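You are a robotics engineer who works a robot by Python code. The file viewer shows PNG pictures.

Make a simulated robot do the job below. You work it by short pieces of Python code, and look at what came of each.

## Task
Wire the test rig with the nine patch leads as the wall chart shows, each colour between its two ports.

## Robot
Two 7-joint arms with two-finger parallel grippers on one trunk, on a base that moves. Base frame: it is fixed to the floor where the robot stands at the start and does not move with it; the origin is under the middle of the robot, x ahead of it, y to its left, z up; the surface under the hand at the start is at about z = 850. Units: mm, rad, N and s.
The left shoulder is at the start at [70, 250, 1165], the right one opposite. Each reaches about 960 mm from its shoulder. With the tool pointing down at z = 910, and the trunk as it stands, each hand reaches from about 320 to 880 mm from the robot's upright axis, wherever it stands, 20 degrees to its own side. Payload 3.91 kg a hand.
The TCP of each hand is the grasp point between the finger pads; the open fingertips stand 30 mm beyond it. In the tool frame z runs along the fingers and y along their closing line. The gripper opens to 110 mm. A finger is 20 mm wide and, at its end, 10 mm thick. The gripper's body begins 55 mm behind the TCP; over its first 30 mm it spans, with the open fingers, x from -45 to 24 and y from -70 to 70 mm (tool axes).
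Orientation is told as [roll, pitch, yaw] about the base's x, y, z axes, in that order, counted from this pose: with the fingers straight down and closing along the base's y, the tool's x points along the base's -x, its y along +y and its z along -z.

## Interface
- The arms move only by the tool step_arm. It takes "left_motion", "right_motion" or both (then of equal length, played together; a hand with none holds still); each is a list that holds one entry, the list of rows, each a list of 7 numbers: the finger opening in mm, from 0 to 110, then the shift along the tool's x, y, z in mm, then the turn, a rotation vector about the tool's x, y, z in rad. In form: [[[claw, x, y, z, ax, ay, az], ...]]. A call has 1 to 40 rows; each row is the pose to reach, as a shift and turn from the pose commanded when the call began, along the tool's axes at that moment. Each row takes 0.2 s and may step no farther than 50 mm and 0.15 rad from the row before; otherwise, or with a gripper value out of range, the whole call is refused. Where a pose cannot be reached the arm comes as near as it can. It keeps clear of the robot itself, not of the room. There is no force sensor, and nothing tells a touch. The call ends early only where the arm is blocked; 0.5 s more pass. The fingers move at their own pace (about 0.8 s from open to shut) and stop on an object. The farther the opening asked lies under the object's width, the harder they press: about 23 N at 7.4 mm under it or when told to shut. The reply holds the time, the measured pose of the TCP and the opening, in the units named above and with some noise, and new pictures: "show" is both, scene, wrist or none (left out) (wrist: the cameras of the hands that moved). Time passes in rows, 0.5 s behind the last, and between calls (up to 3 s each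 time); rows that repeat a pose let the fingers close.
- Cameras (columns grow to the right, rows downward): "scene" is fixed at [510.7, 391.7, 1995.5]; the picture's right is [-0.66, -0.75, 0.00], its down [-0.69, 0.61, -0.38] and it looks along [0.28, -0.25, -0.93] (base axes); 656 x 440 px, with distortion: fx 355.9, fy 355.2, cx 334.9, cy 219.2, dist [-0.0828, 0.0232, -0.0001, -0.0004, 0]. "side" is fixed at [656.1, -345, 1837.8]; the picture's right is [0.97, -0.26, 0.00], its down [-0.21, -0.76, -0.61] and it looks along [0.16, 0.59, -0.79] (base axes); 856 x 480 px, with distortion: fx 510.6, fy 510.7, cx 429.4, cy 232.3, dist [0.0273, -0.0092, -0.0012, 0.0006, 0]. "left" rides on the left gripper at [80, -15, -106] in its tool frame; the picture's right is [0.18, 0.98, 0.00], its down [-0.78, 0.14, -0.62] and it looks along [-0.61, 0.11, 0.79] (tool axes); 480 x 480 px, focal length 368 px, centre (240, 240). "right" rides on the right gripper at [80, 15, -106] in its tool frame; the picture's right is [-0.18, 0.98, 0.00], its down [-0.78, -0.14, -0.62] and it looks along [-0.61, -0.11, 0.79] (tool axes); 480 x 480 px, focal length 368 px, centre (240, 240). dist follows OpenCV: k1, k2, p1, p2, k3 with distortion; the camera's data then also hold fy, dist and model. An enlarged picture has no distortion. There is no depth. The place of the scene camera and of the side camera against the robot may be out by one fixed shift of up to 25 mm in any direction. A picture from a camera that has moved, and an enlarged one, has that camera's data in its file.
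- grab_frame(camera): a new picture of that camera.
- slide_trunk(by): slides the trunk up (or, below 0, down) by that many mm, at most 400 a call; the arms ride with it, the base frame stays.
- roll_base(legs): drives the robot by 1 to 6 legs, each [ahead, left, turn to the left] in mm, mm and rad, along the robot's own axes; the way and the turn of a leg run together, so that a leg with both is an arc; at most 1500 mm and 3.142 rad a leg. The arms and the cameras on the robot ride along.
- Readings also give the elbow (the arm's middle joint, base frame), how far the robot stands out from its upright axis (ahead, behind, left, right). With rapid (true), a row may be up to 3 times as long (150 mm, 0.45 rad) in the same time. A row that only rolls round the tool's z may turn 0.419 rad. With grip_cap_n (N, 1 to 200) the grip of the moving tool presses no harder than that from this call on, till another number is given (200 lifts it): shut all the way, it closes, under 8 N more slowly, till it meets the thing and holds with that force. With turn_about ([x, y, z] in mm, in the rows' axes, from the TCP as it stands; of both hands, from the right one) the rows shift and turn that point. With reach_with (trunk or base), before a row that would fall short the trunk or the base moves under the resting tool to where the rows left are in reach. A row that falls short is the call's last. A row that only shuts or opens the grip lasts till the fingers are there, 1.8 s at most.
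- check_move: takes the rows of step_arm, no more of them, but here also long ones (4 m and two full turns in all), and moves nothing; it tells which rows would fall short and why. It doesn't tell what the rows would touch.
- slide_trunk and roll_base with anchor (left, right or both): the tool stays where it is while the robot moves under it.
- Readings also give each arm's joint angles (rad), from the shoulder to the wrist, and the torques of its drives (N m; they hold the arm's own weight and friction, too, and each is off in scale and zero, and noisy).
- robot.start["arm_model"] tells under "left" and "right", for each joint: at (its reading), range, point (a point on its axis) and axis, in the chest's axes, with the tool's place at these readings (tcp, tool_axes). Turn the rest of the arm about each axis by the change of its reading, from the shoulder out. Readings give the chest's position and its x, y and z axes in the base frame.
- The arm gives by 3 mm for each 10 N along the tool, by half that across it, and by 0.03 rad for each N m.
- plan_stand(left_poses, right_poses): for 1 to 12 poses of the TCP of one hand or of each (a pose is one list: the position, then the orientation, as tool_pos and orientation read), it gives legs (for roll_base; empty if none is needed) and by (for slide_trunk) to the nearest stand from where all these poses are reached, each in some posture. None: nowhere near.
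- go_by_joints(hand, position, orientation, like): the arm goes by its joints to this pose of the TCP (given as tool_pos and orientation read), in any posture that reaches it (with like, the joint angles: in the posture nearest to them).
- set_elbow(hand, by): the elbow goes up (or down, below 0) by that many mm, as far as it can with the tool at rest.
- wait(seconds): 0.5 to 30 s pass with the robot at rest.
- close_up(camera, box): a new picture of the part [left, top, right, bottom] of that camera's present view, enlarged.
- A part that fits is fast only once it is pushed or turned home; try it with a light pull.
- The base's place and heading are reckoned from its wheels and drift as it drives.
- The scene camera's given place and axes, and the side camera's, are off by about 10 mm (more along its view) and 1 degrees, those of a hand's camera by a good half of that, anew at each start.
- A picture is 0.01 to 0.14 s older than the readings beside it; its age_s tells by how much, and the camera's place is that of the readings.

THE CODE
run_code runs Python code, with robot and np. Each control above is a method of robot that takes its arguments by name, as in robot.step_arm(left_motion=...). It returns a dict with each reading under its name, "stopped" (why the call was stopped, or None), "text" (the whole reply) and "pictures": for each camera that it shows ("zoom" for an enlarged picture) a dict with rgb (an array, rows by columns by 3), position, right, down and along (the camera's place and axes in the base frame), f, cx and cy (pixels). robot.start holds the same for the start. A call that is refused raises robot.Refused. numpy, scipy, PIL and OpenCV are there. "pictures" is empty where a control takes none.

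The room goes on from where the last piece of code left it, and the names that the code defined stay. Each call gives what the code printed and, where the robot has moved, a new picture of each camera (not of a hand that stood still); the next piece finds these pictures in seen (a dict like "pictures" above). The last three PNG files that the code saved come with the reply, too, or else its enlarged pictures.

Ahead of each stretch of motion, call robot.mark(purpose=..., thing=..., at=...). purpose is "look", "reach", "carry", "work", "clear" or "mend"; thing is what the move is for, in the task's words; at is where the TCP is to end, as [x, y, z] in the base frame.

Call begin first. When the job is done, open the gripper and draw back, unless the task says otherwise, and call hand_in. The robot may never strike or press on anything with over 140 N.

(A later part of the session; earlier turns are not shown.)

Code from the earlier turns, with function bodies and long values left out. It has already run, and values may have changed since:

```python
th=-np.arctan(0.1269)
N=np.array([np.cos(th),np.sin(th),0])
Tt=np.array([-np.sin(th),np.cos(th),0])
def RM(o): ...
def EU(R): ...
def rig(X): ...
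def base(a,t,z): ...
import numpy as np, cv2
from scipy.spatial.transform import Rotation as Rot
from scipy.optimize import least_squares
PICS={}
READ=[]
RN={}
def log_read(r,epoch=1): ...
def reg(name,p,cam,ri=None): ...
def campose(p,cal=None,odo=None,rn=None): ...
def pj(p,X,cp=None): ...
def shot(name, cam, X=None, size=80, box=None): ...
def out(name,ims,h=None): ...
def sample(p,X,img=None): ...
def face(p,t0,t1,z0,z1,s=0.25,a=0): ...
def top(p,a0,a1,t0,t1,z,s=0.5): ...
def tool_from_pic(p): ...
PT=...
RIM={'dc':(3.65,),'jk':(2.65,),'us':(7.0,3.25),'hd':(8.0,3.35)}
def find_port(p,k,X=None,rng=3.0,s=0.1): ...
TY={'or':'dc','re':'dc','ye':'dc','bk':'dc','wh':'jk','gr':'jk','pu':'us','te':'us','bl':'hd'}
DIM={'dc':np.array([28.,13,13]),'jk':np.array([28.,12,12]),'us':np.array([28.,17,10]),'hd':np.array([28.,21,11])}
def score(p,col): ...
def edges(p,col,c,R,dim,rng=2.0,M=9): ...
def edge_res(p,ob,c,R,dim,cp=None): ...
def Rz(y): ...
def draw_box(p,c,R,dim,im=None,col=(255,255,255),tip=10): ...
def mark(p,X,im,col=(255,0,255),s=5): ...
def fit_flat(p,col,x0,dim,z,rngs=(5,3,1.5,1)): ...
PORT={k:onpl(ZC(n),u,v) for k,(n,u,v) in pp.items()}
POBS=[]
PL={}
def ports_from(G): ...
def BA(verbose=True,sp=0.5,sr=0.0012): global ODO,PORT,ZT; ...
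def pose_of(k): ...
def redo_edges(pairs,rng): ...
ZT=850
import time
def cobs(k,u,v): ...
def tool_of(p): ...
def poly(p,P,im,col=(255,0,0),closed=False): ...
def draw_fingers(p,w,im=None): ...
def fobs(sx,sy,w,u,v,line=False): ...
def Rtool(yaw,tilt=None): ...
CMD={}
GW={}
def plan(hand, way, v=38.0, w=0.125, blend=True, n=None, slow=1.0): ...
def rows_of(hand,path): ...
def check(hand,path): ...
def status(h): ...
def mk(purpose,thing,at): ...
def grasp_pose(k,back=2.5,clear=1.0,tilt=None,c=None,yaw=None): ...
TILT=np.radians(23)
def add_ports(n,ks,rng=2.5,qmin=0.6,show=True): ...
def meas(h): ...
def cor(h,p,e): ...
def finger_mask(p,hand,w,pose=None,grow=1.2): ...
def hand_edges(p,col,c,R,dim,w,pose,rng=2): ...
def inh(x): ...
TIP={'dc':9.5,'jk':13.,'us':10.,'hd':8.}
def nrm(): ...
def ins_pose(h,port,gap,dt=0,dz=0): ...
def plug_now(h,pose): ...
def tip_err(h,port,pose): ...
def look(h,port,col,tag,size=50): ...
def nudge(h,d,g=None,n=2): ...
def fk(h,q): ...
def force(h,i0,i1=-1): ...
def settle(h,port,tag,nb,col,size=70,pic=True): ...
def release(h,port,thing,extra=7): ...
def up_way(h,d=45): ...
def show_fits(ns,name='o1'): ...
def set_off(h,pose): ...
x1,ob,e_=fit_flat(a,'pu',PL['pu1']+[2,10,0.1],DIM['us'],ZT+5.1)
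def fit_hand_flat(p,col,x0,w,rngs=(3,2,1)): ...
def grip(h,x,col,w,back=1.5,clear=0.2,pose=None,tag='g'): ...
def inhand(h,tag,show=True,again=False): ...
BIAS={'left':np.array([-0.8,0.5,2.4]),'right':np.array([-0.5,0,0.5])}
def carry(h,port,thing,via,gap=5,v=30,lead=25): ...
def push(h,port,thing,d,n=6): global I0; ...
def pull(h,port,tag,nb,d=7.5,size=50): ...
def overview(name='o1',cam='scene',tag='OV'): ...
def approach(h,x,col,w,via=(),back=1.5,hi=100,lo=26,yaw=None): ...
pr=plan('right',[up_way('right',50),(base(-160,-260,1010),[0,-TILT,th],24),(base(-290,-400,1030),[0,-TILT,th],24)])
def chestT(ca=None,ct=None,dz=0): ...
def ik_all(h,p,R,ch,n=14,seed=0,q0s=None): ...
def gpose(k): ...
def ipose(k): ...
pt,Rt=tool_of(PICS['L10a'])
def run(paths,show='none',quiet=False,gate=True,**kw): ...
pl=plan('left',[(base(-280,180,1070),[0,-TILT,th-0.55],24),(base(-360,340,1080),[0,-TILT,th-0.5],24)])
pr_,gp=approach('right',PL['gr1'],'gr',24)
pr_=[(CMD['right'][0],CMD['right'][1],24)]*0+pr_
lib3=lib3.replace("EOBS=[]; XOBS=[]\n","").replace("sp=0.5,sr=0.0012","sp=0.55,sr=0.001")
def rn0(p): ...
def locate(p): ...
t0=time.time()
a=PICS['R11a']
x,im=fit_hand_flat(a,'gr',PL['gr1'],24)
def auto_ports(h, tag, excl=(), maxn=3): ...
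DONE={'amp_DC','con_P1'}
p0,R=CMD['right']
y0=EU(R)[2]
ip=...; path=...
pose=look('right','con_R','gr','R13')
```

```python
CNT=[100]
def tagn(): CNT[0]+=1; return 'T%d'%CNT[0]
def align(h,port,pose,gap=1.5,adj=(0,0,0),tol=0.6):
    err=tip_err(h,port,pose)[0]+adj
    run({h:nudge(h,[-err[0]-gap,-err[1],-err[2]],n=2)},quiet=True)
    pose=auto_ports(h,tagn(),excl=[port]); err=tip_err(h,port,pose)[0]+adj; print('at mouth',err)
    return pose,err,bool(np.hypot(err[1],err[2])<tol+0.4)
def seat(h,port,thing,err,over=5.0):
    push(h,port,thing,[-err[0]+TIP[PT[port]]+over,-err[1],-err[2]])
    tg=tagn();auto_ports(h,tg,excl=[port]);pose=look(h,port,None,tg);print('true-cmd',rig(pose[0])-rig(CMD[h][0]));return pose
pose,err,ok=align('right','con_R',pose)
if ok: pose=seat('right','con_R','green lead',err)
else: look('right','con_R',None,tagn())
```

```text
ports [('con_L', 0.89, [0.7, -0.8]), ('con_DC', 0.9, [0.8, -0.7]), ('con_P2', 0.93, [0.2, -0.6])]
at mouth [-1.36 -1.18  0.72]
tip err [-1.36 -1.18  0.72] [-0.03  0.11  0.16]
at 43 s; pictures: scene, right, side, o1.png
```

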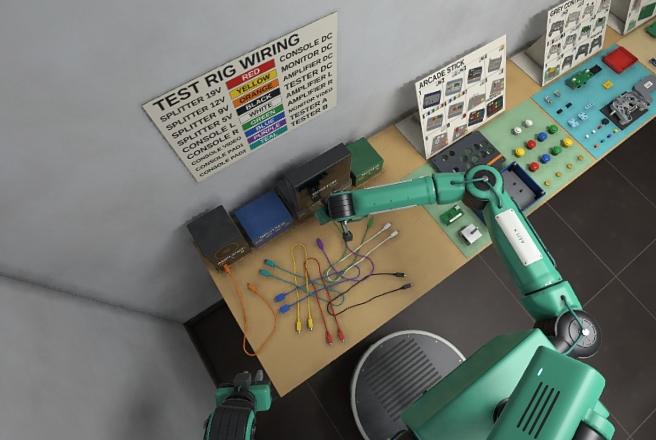

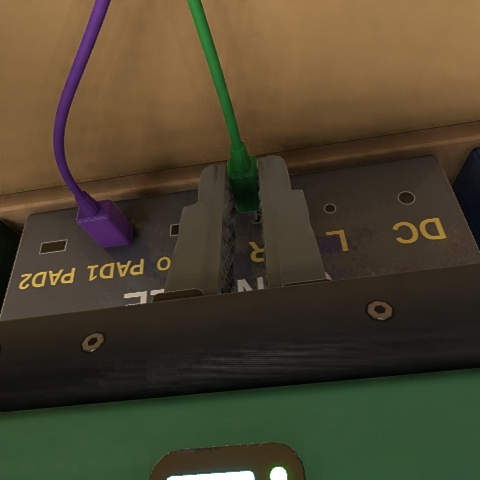

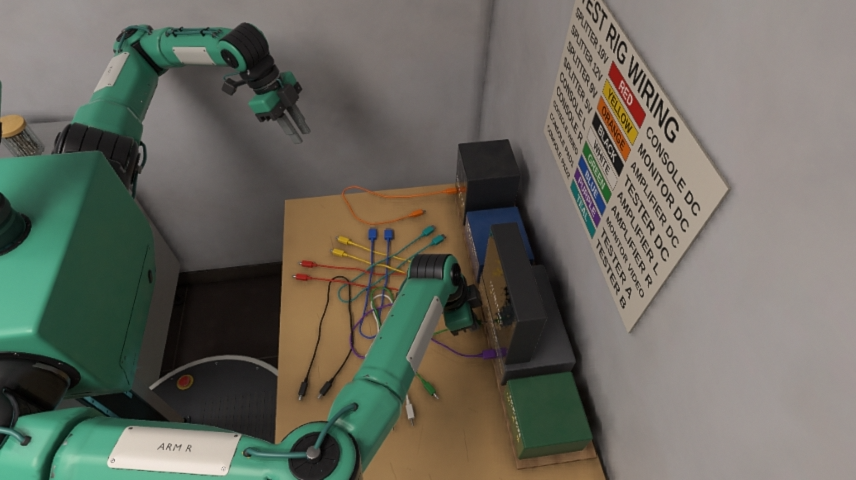

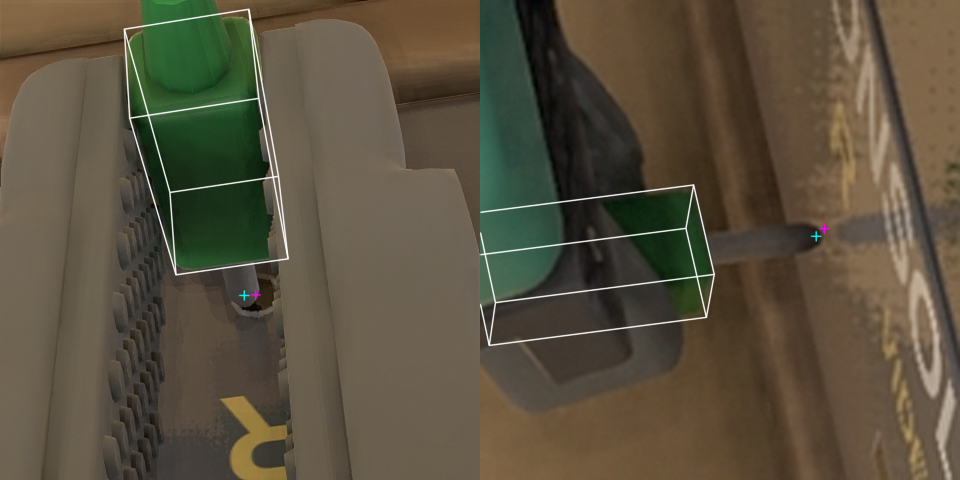

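```python
TIP['jk']=14.
run({'right':nudge('right',[0,0.9,-0.55],n=1)},quiet=True)
pose=auto_ports('right',tagn(),excl=['con_R']);err=tip_err('right','con_R',pose)[0];print(err,rig(pose[0])-rig(CMD['right'][0]))
if np.hypot(err[1],err[2])<0.8: pose=seat('right','con_R','green lead',err*[1,0.7,0.7])
else: look('right','con_R',None,tagn())
```

```text
ports [('con_L', 0.88, [-0.6, 0.5]), ('con_DC', 0.89, [-0.8, 0.5]), ('con_P2', 0.91, [0.2, 0.8])]
[-0.23 -1.   -0.35] [ 0.54  0.38 -0.38]
tip err [-0.23 -1.   -0.35] [-0.06  0.07  0.19]
at 44 s; pictures: scene, side, o1.png
```

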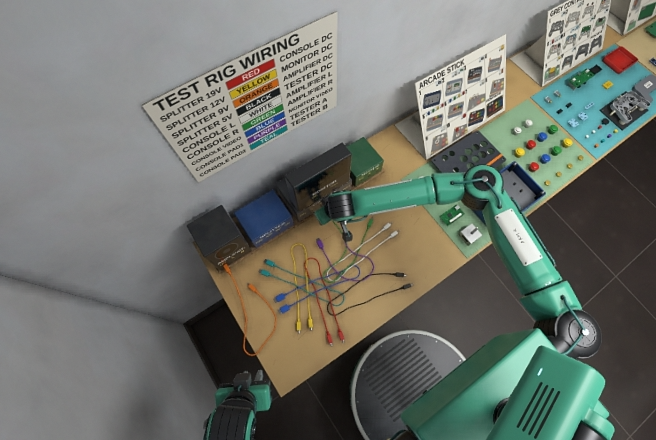

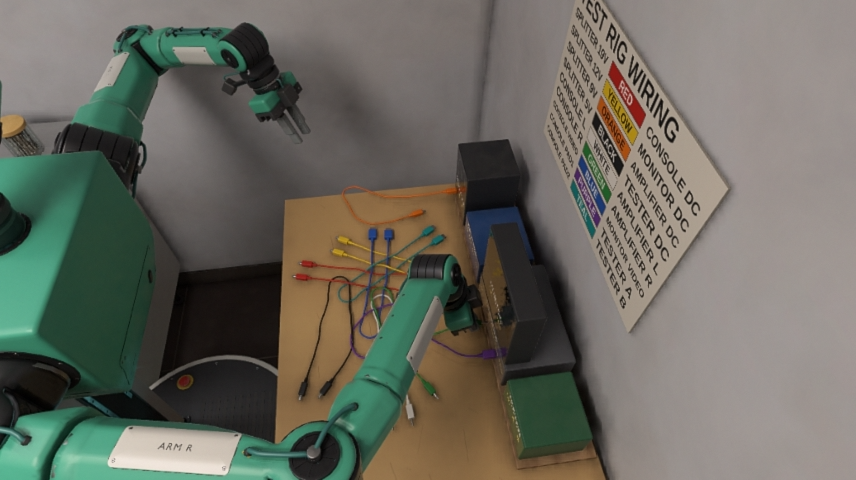

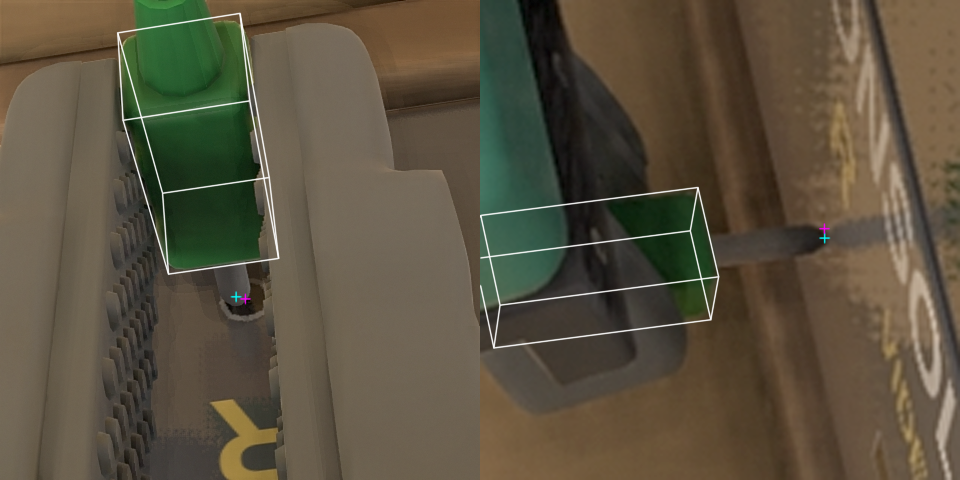

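```python
pose=seat('right','con_R','green lead',np.array([-0.3,-0.9,-0.2]))
```

```text
right t 45.0 at [-26.88 -84.46 914.7 ] err [-3.55  0.72 -0.66] mrad [ 1. 14.  3.] w 10.9 q [ 1.57  0.25 -1.77  1.29 -1.87  1.2  -2.01] elbow [-306. -387. 1164.]
force [10.29  1.45  2.56]
ports [('con_L', 0.88, [0.3, 0.2]), ('con_DC', 0.88, [0.1, 0.2]), ('con_P2', 0.92, [1.0, 0.4])]
tip err [14.02  0.01 -0.34] [-0.03  0.85  0.15]
true-cmd [-4.14  0.49 -0.04]
at 45 s; pictures: scene, right, side, o1.png
```

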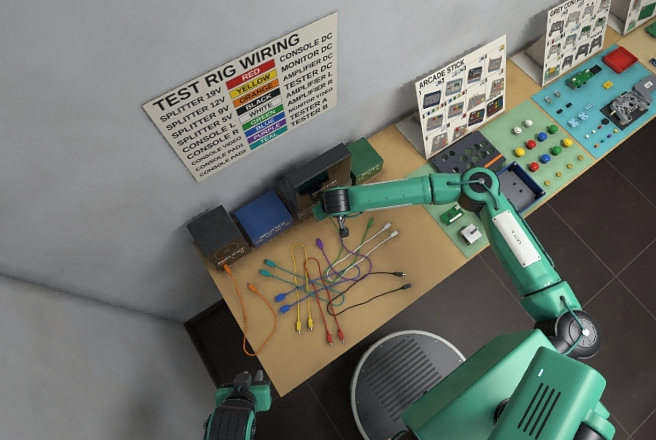

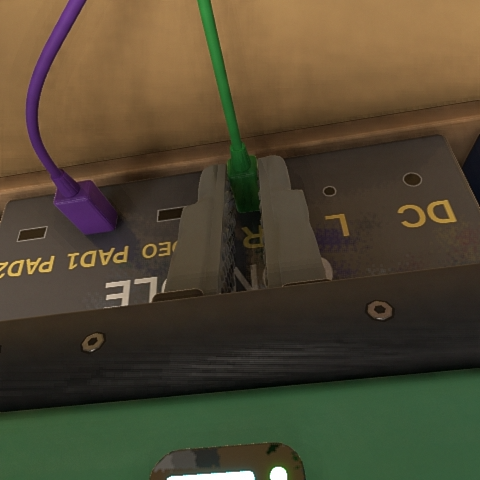

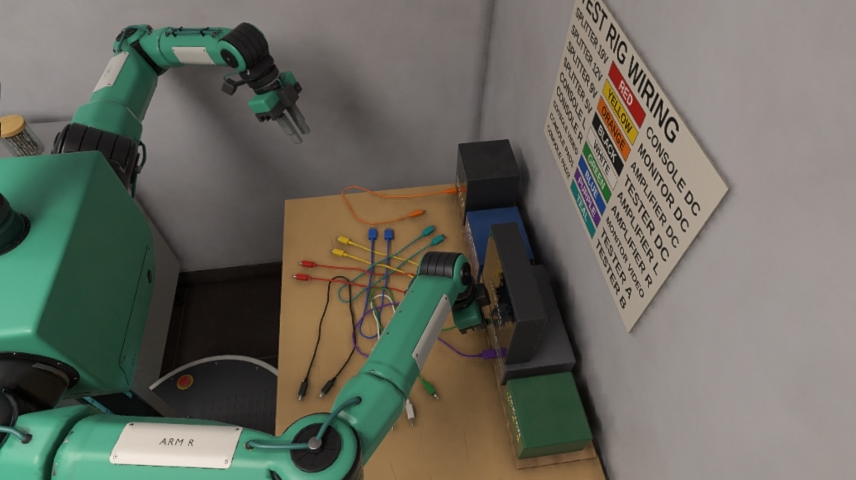

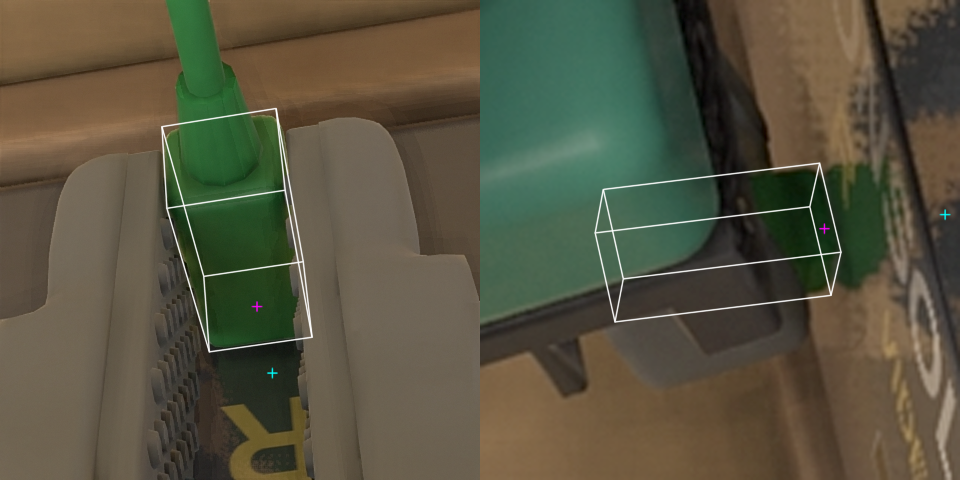

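```python
def pulltest(h,port,pose,d=7.5):
    e0=tip_err(h,port,pose)[0]
    run({h:nudge(h,[-d,0,0],n=2)},quiet=True); pose=auto_ports(h,tagn(),excl=[port]); e=tip_err(h,port,pose)[0]
    print('pull force',force(h,I0),'depth',e0[0].round(1),'->',e[0].round(1),'true-cmd',rig(pose[0])-rig(CMD[h][0]))
    ok=e[0]>TIP[PT[port]]-1.3
    if ok: DONE.add(port)
    return ok
def find(k,cam,x0=None,size=70):
    x0=PLN[k] if x0 is None else x0; p=shot(tagn(),cam,np.r_[x0[:2],ZT+5],size)
    x,im=fit_hand_flat(p,k[:2],x0,READ[-1]['w'].get(cam,0),rngs=(5,3,2,1)); PLN[k]=x
    if cam in('scene','side'):
        u,v=pj(p,np.r_[x[:2],ZT+5]);u=int(np.clip(u,110,im.shape[1]-110));v=int(np.clip(v,110,im.shape[0]-110)); im=cv2.resize(im[v-110:v+110,u-110:u+110],(480,480),interpolation=cv2.INTER_CUBIC)
    return x,im
PLN={k:v.copy() for k,v in PL.items()};PLN['pu1']=x1.copy()
ok=pulltest('right','con_R',pose)
assert ok
x,im0=find('wh1','scene')
release('right','con_R','green lead')
path,gp=approach('right',x,'wh',24,via=[up_way('right',50)],hi=80)
mk('reach','white lead',gp);r=run({'right':path})
x,im=find('wh1','right');out('o1',[im0,im])
```

```text
ports [('con_L', 0.88, [0.0, 0.1]), ('con_DC', 0.88, [-0.3, 0.1]), ('con_P2', 0.92, [0.8, 0.3])]
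pull force [-6.59 -1.07  3.01] depth 14.0 -> 14.1 true-cmd [ 2.98  0.62 -0.69]
wh [-181.33 -234.31  856.54] yaw -85.2 moved [ 0.07 -0.47] n 45 res 0.32
right t 50.6 at [-185.12 -210.88  906.6 ] err [-1.86  0.58 -0.42] mrad [-3.  0.  2.] w 24.2 q [ 1.64  0.46 -1.87  1.71 -1.7   1.66 -0.4 ] elbow [-328. -469. 1182.]
wh [-180.66 -231.54  856.54] yaw -84.3 moved [1.02 2.66] n 47 res 0.77
at 51 s; pictures: scene, right, side, o1.png
```

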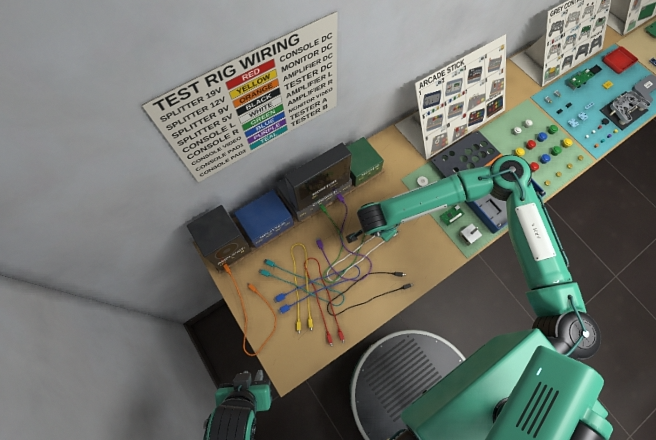

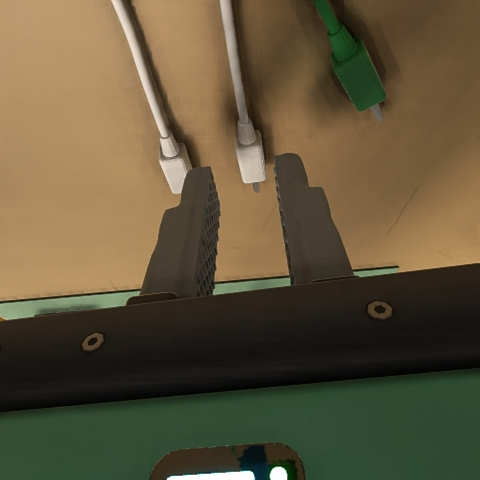

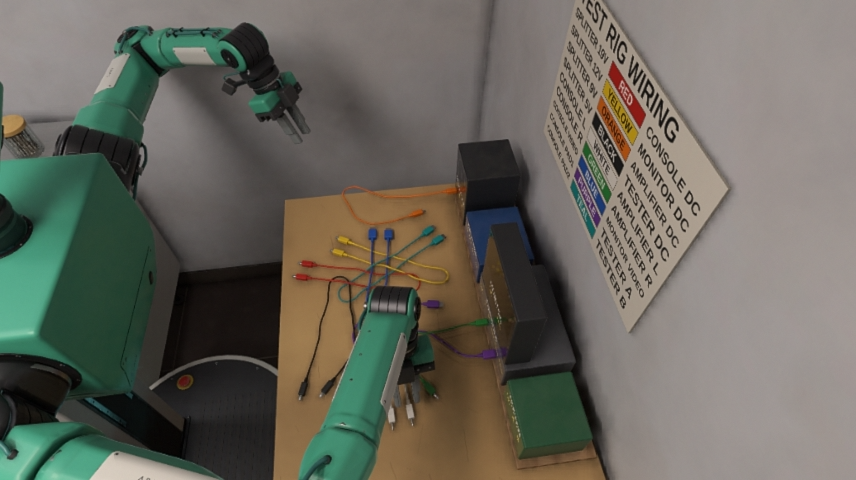

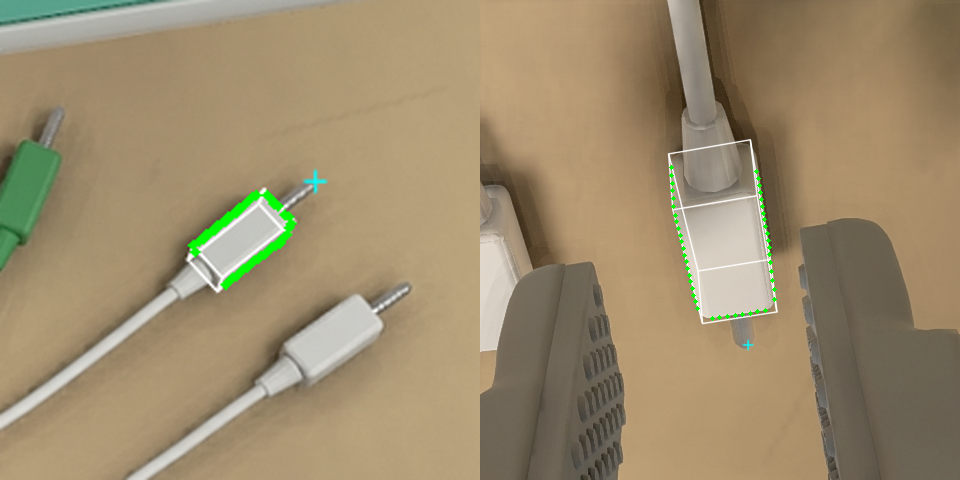

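```python
def loc_plug(p,col,xf,sx=0.6):
    # hand pose and plug pose together: reading as one prior, the fixed camera's plug as the other
    h=p['cam'];k=(h,p['ri']);m=rn0(p);RN[k]=m.copy();dim=DIM[TY[col]];z=ZT+dim[2]/2;w=READ[p['ri']]['w'][h]
    x,_=fit_hand_flat(p,col,xf,w,rngs=(5,3,2,1)); ob=hand_edges(p,col,np.r_[x[:2],z],Rz(x[2]),dim,w,tool_of(p),1)
    def f(y):
        return np.r_[(y[:6]-m)/np.repeat((0.55,0.001),3),(y[6:8]-xf[:2])/sx,(y[8]-xf[2])/0.03,edge_res(p,ob,np.r_[y[6:8],z],Rz(y[8]),dim,campose(p,rn={k:y[:6]}))/(0.8*np.sqrt(len(ob)/4))]
    s=least_squares(f,np.r_[m,x],x_scale=[1,1,1,.002,.002,.002,1,1,.03]);RN[k]=s.x[:6];x=s.x[6:];pose=tool_of(p)
    im=np.clip(255*(p['rgb']/255.)**0.7,0,255).astype(np.uint8);draw_box(p,np.r_[x[:2],z],Rz(x[2]),dim,im,tip=TIP[TY[col]])
    print('plug',rig(np.r_[x[:2],z]),np.degrees(x[2]-th).round(1),'rn',s.x[:3],'true-cmd',rig(pose[0])-rig(CMD[h][0]));return x,pose,im
xf=PL['wh1'].copy()
x,pose,im0=loc_plug(PICS['T%d'%CNT[0]],'wh',xf)
grip('right',x,'wh',22,pose=pose)
def held(h):
    auto_ports(h,tagn()); return inhand(h,tagn(),show=False)
im=held('right');out('o1',[im0,im])
```

```text
wh [-180.64 -232.48  856.54] yaw -84.3 moved [0.99 1.26] n 47 res 0.79
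plug [-181.02 -233.19  856.54] -84.6 rn [-0.55 -1.42  0.1 ] true-cmd [-2.24  0.95 -0.4 ]
right t 52.2 at [-181.58 -220.51  884.5 ] err [-1.61  0.92  1.01] mrad [ 0. -1.  3.] w 11.2 q [ 1.61  0.47 -1.89  1.7  -1.74  1.63 -0.42] elbow [-332. -476. 1173.]
ports []
hand-target [0.42 0.38 2.11] cl [-0.98 -0.5  31.5 ]
hold [-0.67 31.64 -0.   -0.  ] 6 0.19
at 52 s; pictures: scene, right, side, o1.png
```

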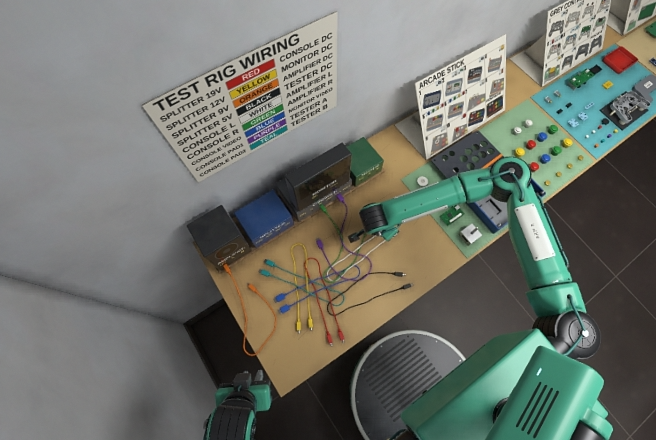

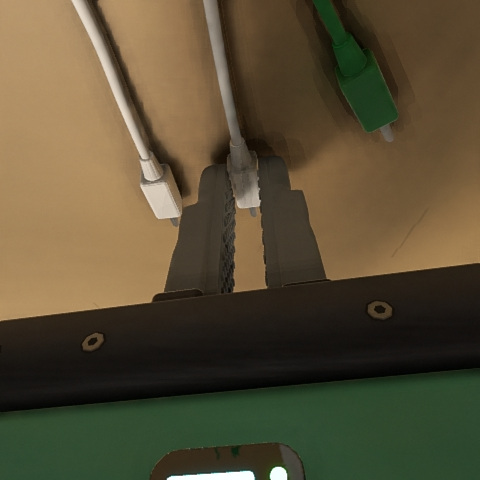

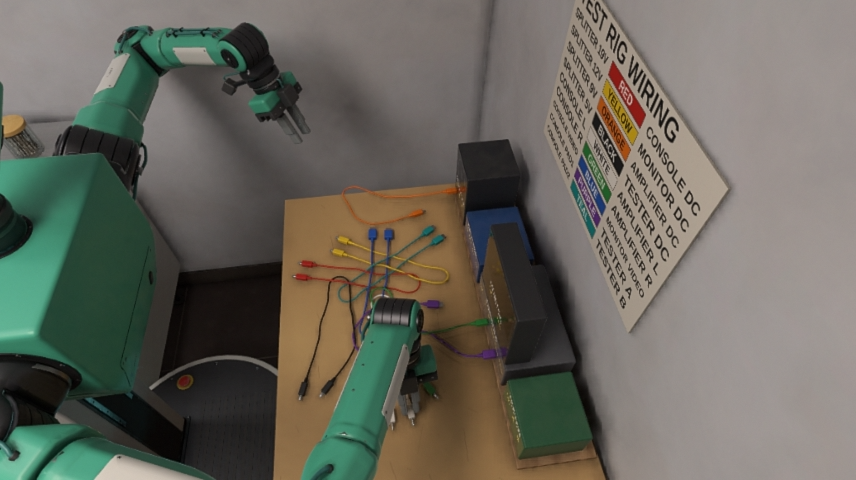

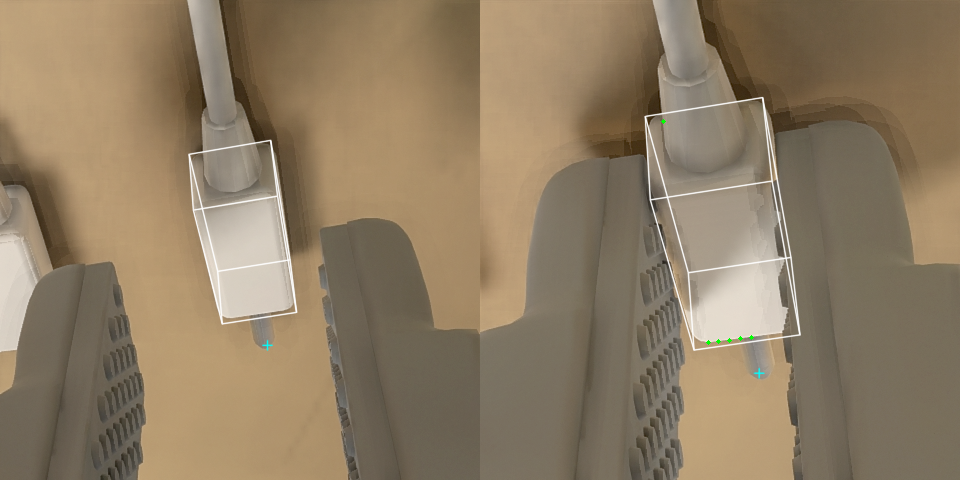

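```python
def arrive(h,port,ov=True):
    tg=tagn();auto_ports(h,tg,excl=[port]);pose=look(h,port,None,tg);print('true-cmd',rig(pose[0])-rig(CMD[h][0]))
    if ov: out('o2',shot('OV','scene',box=[245,195,425,345]),600)
    return pose
BIAS['right']=np.array([0.,1.6,0.])
p0,R=CMD['right'];y0=EU(R)[2]
path,ip=carry('right','con_L','white lead',[(p0+[0,0,45]+N*8,y0),(base(-135,-165,975),y0+0.6),(base(-95,-70,955),th)],gap=4,lead=22)
mk('carry','white lead',ip);print(len(path));r=run({'right':path})
pose=arrive('right','con_L')
```

```text
20
right t 56.7 at [-45.29 -49.8  918.5 ] err [1.55 1.53 0.92] mrad [ 1.  0. -3.] w 11.2 q [ 1.61  0.2  -1.82  1.32 -1.87  1.19 -1.91] elbow [-297. -370. 1176.]
ports [('con_DC', 0.89, [-0.2, 0.5]), ('con_V', 0.86, [-0.0, 0.7]), ('sp5', 0.9, [-0.4, 0.4])]
tip err [-3.13 -0.61  0.25] [ 0.03 -0.01 -0.21]
true-cmd [0.87 1.12 0.24]
at 57 s; pictures: scene, right, side, o1.png, o2.png
```

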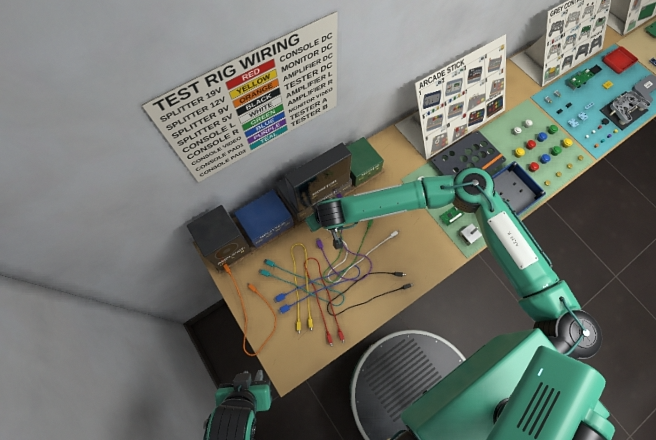

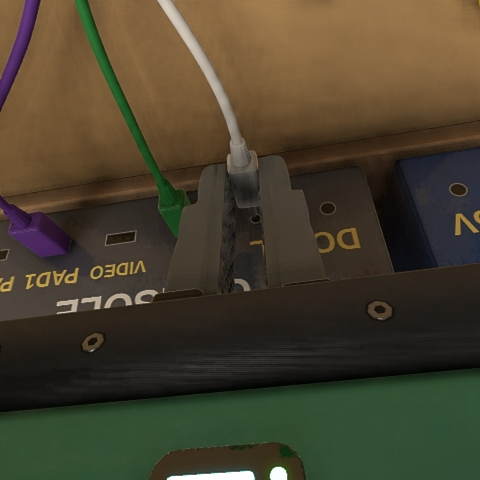

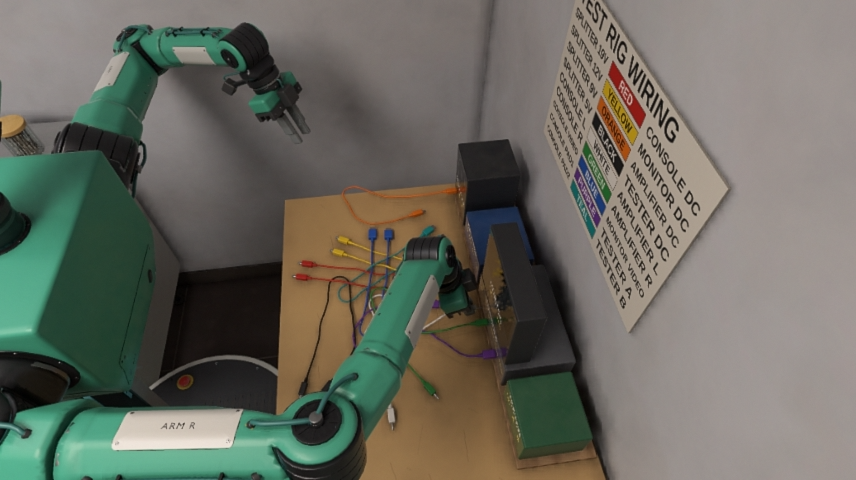

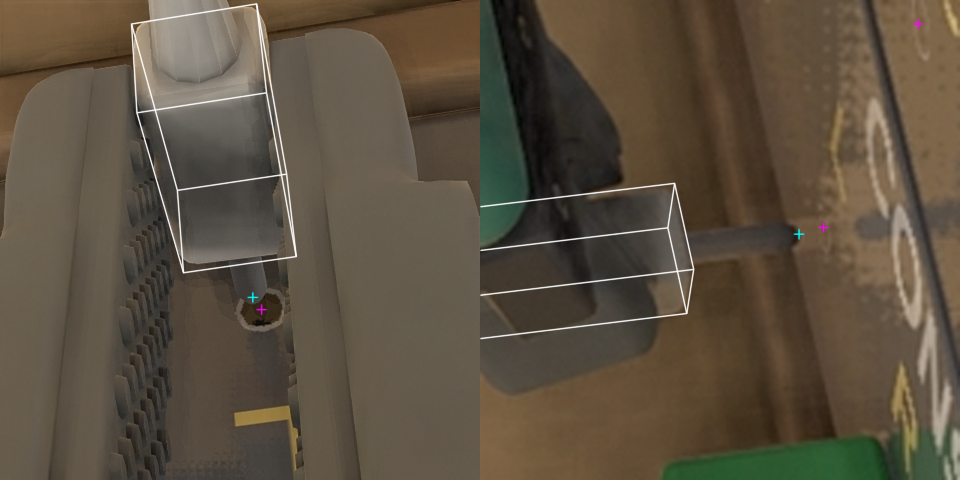

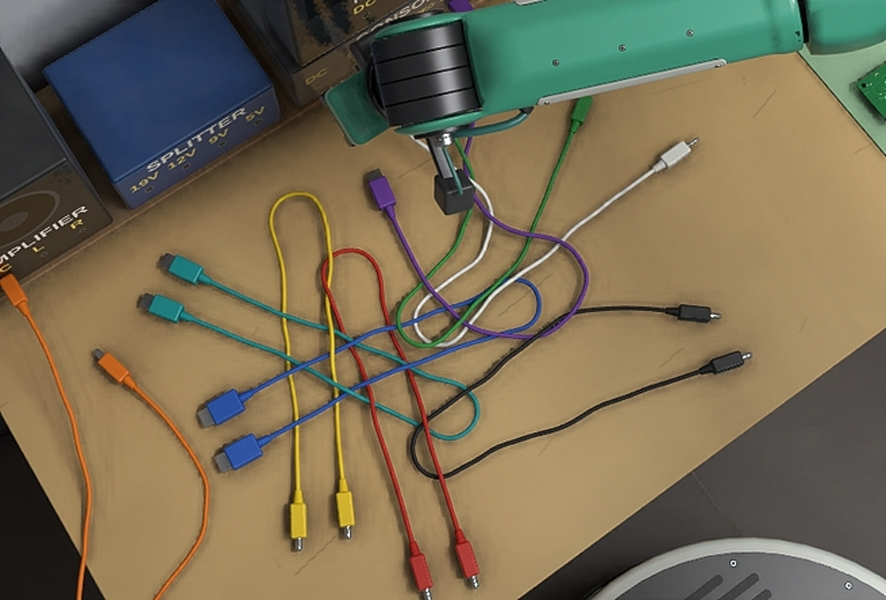

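```python
pose=seat('right','con_L','white lead',np.array([-3.3,-0.8,0.2]))
if tip_err('right','con_L',pose)[0][0]>13: print(pulltest('right','con_L',pose,7.0))
```

```text
right t 58.2 at [-28.37 -50.47 918.1 ] err [-3.83 -0.03  0.72] mrad [-4. 13. -1.] w 11.2 q [ 1.59  0.16 -1.81  1.23 -1.83  1.19 -1.98] elbow [-299. -353. 1174.]
force [ 9.83  4.18 -0.89]
ports [('con_DC', 0.89, [0.0, -0.5]), ('con_V', 0.88, [-0.4, -0.4])]
tip err [14.25 -0.03 -0.13] [-0.31  0.72 -0.09]
true-cmd [-3.69  0.98  0.56]
ports [('con_DC', 0.88, [-0.4, -0.2]), ('con_V', 0.85, [-0.1, -0.0])]
pull force [-4.29  0.27  0.12] depth 14.2 -> 14.3 true-cmd [ 2.95  0.81 -0.04]
True
at 59 s; pictures: scene, right, side, o1.png
```

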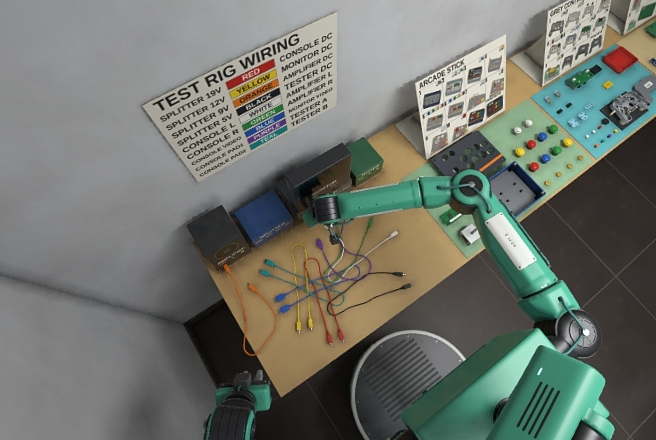

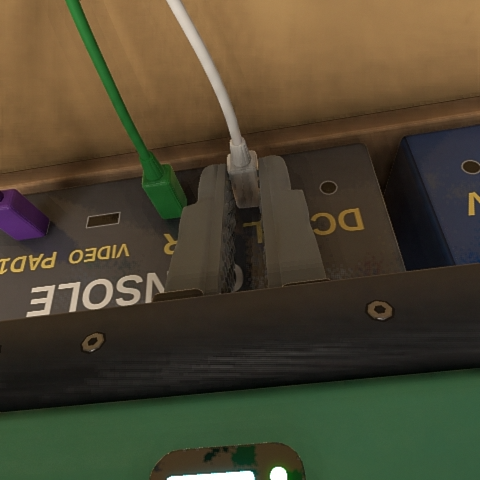

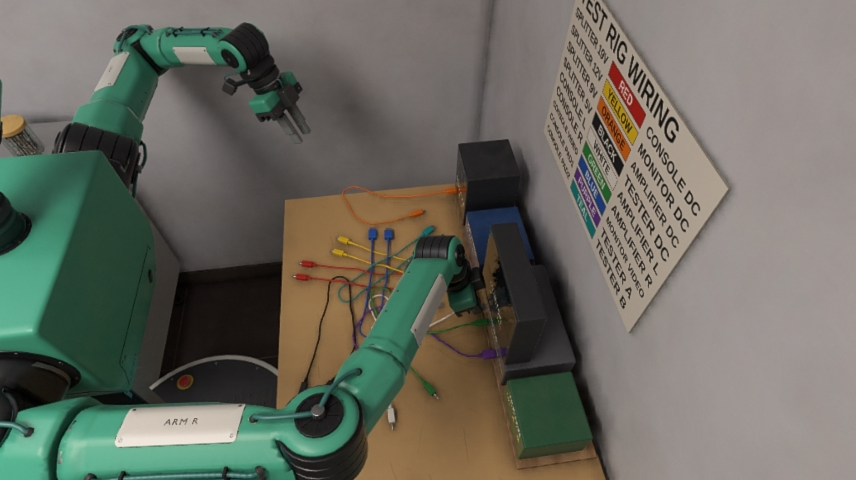

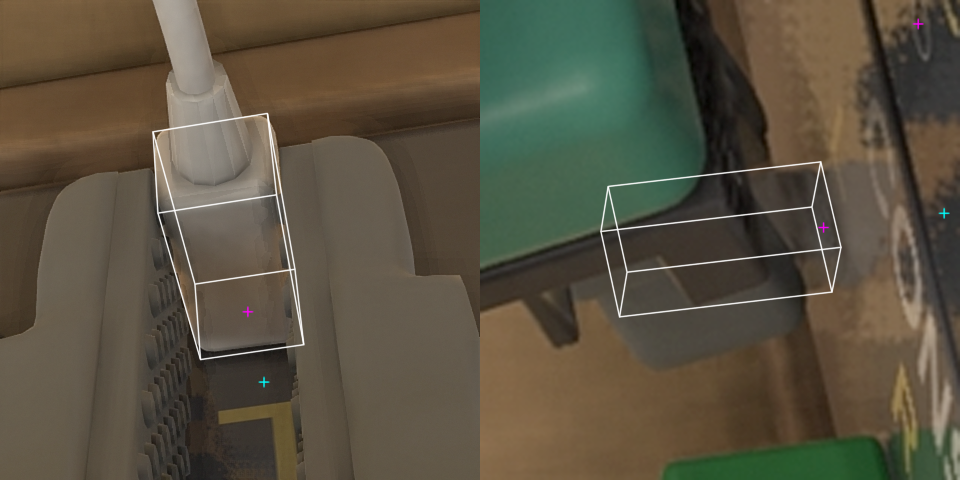

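```python
x,im0=find('te2','scene');x_,im1=find('te1','scene');out('o1',[im0,im1])
ch=chestT();qL=READ[-1]['q']['left'];print(qL)
gp,ge,_=grasp_pose('te2');Rg=RM(ge);hov=gp-Rg[:,2]*60+[0,0,40]
for nm,(p,R) in {'hov':(hov,Rg),'P2':ipose('con_P2'),'gr2':gpose('gr2')}.items():
    s=ik_all('left',p,R,ch,q0s=[[1.6,0.6,-1.8,1.6,1.3,-1.2,1.2]]);print(nm,s)
    if nm=='hov': qT=s[0][1]
for f in np.linspace(0,1,11):
    P,A,t,R=fk('left',qL+(qT-qL)*f);print(round(f,1),rig(ch[0]+ch[1]@t).round(0),rig(ch[0]+ch[1]@P[3]).round(0),EU(ch[1]@R))
path,gp=approach('left',x,'te',26,hi=100)
check('left',path)
CM=CMD['left'];CMD['left']=path[-1][:2]
p2=plan('left',[(base(-110,120,980),[0,-TILT,th],0),(base(-90,-170,970),[0,-TILT,th],0),(ipose('con_P2')[0],[0,-TILT,th],0)]);CMD['left']=CM
check('left',path+p2)
```

```text
te [-69.76 159.8  856.46] yaw 29.9 moved [ 0.2  -0.11] n 55 res 0.52
te [-88.77 189.44 856.46] yaw 34.0 moved [ 0.3  -0.26] n 55 res 0.49
[-0.53  1.44  0.9   2.34  1.66 -1.51  0.19]
hov [(0.62, array([ 1.76,  0.62, -1.87,  1.71,  1.29, -1.39,  1.66]), array([-364.62,  407.91, 1226.84]))]
P2 [(0.27, array([ 1.45, -0.13, -1.6 ,  0.91,  1.13, -1.3 ,  1.11]), array([-304.53,  119.88, 1123.44]))]
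gr2 [(0.56, array([ 1.37,  0.15, -1.59,  1.44,  1.27, -1.11,  0.3 ]), array([-305.72,  233.22, 1089.99]))]
0.0 [-363.  341. 1084.] [-705.  589. 1131.] [ 0.01 -0.41 -0.63]
0.1 [-346.  352. 1058.] [-703.  584. 1094.] [-0.16 -0.41 -0.37]
0.2 [-323.  346. 1029.] [-686.  575. 1058.] [-0.32 -0.37 -0.16]
0.3 [-295.  323. 1002.] [-654.  563. 1028.] [-0.44 -0.28 -0.01]
0.4 [-265.  285.  980.] [-610.  548. 1009.] [-0.51 -0.19  0.07]
0.5 [-236.  236.  965.] [-558.  529. 1004.] [-0.52 -0.11  0.12]
0.6 [-210.  186.  956.] [-504.  508. 1017.] [-0.48 -0.05  0.15]
0.7 [-188.  144.  950.] [-452.  485. 1048.] [-0.38 -0.04  0.18]
0.8 [-165.  118.  949.] [-409.  460. 1095.] [-0.26 -0.09  0.24]
0.9 [-137.  116.  956.] [-378.  434. 1156.] [-0.12 -0.21  0.31]
1.0 [-102.  141.  979.] [-365.  408. 1227.] [-0.  -0.4  0.4]
left hand would fall short: row 11, 12, 13, 14 (row 11: joint 1, 2 at its end (1 is at the shoulder); short by 22.0 mm and 0.017 rad; another posture of the arm reaches the last pose; with reach_with the robot looks for a place from which the rows are in reach)
left hand would fall short: row 11, 12, 13, 14, 15, 16, 17, 21, 22, 23, 24, 25, 26, 27, 28, 29, 30, 31, 32 (row 11: joint 1, 2 at its end (1 is at the shoulder); short by 22.0 mm and 0.017 rad; the last pose is in reach with the trunk moved by -200.0 mm; with reach_with the robot looks for a place from which the rows are in reach)
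at 59 s; pictures: scene, side, o1.png
```

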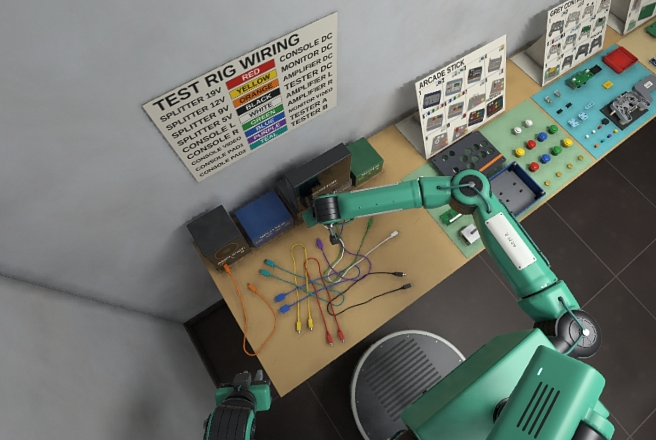

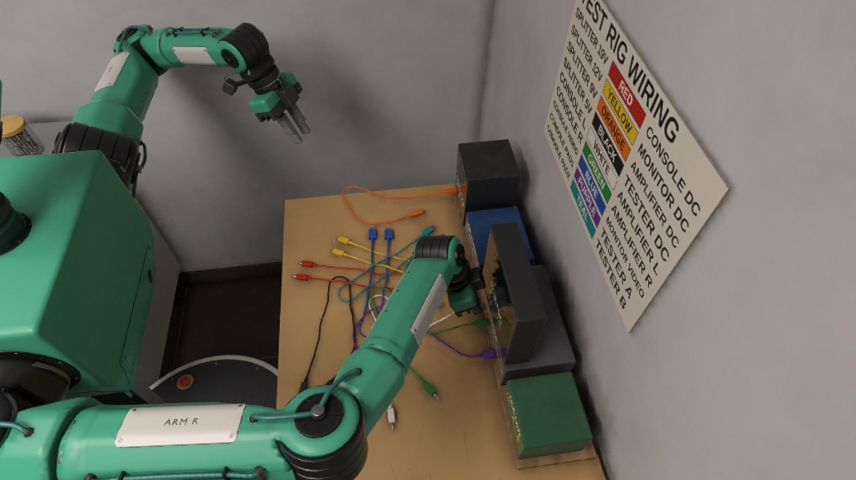

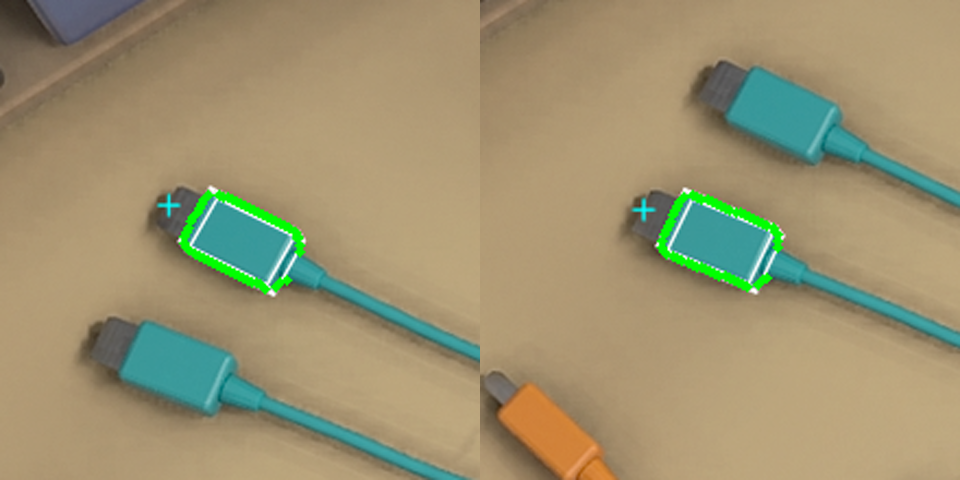

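```python
RPARK=(base(-280,-410,1020),[0,-TILT,th],24)
release('right','con_L','white lead')
mk('clear','white lead',RPARK[0])
run({'right':plan('right',[up_way('right',55),(base(-150,-200,1010),[0,-TILT,th],24),RPARK])})
mk('reach','teal lead',gp)
hov=gp-Rg[:,2]*60+[0,0,45]
r=robot.go_by_joints(hand='left',position=[float(v) for v in hov],orientation=[float(v) for v in ge],like=[float(v) for v in qT]);log_read(r)
print(r['stopped'],[l for l in r['text'].split('\n') if l.split(':')[0] not in r]);CMD['left']=(hov,Rg);status('left')
assert READ[-1]['q']['left'][0]>1
run({'left':plan('left',[(gp-Rg[:,2]*26,ge,25)])})
def at_plug(h,k,xf=None):
    xf=PLN[k] if xf is None else xf
    p=shot(tagn(),h,np.r_[xf[:2],ZT+5],70); return loc_plug(p,k[:2],xf)
x,pose,im=at_plug('left','te2');out('o1',im)
```

```text
right t 63.9 at [-279.55 -408.85 1020.1 ] err [0.45 1.15 0.1 ] mrad [-1.  4.  2.] w 23.0 q [ 1.87  1.35 -1.81  2.29 -1.81  1.34 -2.17] elbow [-593. -695. 1191.]
None []
left t 70.2 at [-100.52  142.38  981.4 ] err [ 0.56  0.82 -1.92] mrad [0. 6. 1.] w 23.9 q [ 1.76  0.63 -1.84  1.71  1.3  -1.41  1.65] elbow [-368.  411. 1221.]
left t 71.8 at [-89.14 148.76 907.1 ] err [0.48 0.48 0.08] mrad [5. 0. 2.] w 25.0 q [ 1.65  0.61 -1.89  1.65  1.19 -1.31  1.67] elbow [-360.  404. 1187.]
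te [-69.29 160.47 856.46] yaw 32.8 moved [0.55 0.61] n 58 res 0.97
plug [-69.3  160.24 856.46] 31.8 rn [-0.4  -0.53  0.71] true-cmd [0.05 0.32 0.04]
at 72 s; pictures: scene, right, left, side, o1.png
```

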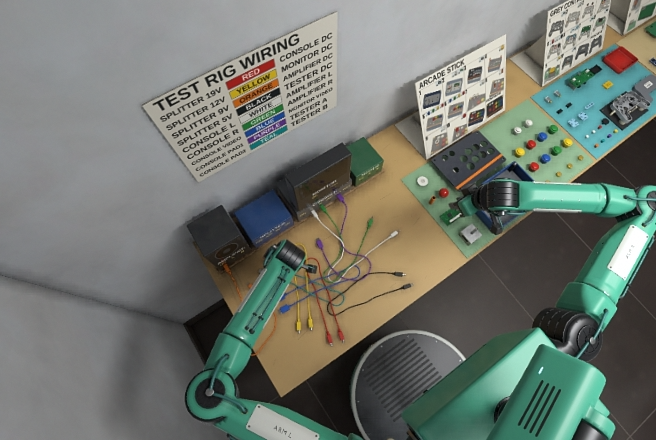

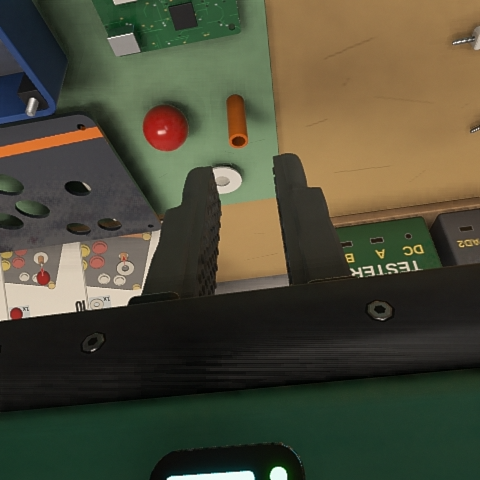

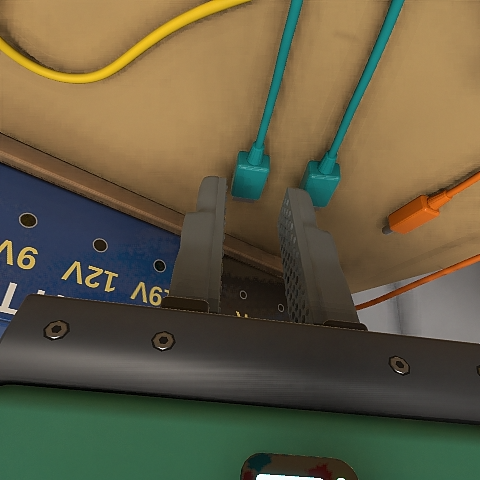

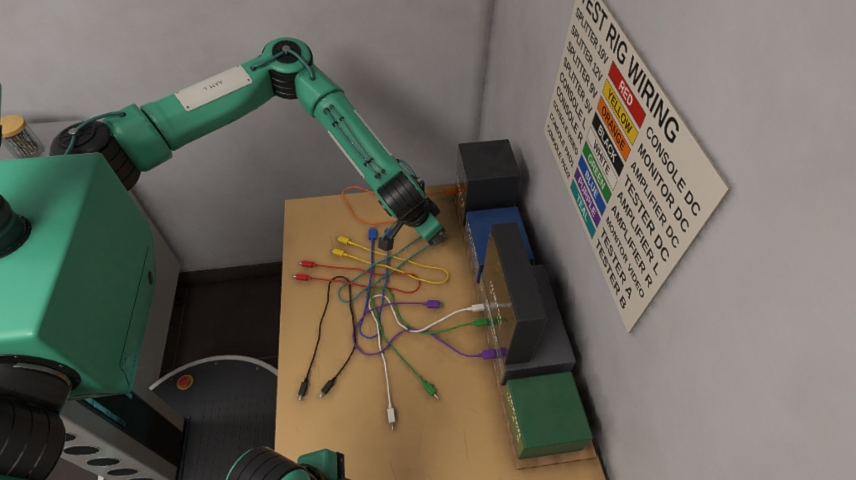

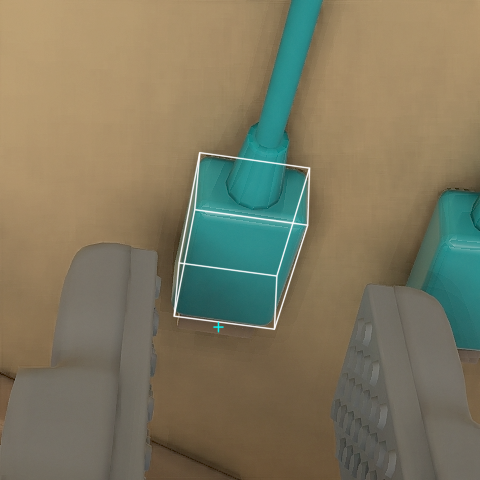

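```python
grip('left',x,'te',25,pose=pose,clear=-0.6)
im=held('left');out('o1',im)
```

```text
left t 73.4 at [-80.95 154.94 881.6 ] err [-1.    1.59 -0.65] mrad [2. 1. 4.] w 15.0 q [ 1.6   0.6  -1.89  1.6   1.17 -1.28  1.67] elbow [-359.  399. 1168.]
ports [('sp12', 0.91, [0.2, -0.3])]
hand-target [-0.99  1.4  -0.57] cl [-1.79 -1.67 28.16]
hold [-1.49 27.86 -0.   -0.  ] 14 0.27
at 73 s; pictures: scene, left, side, o1.png
```

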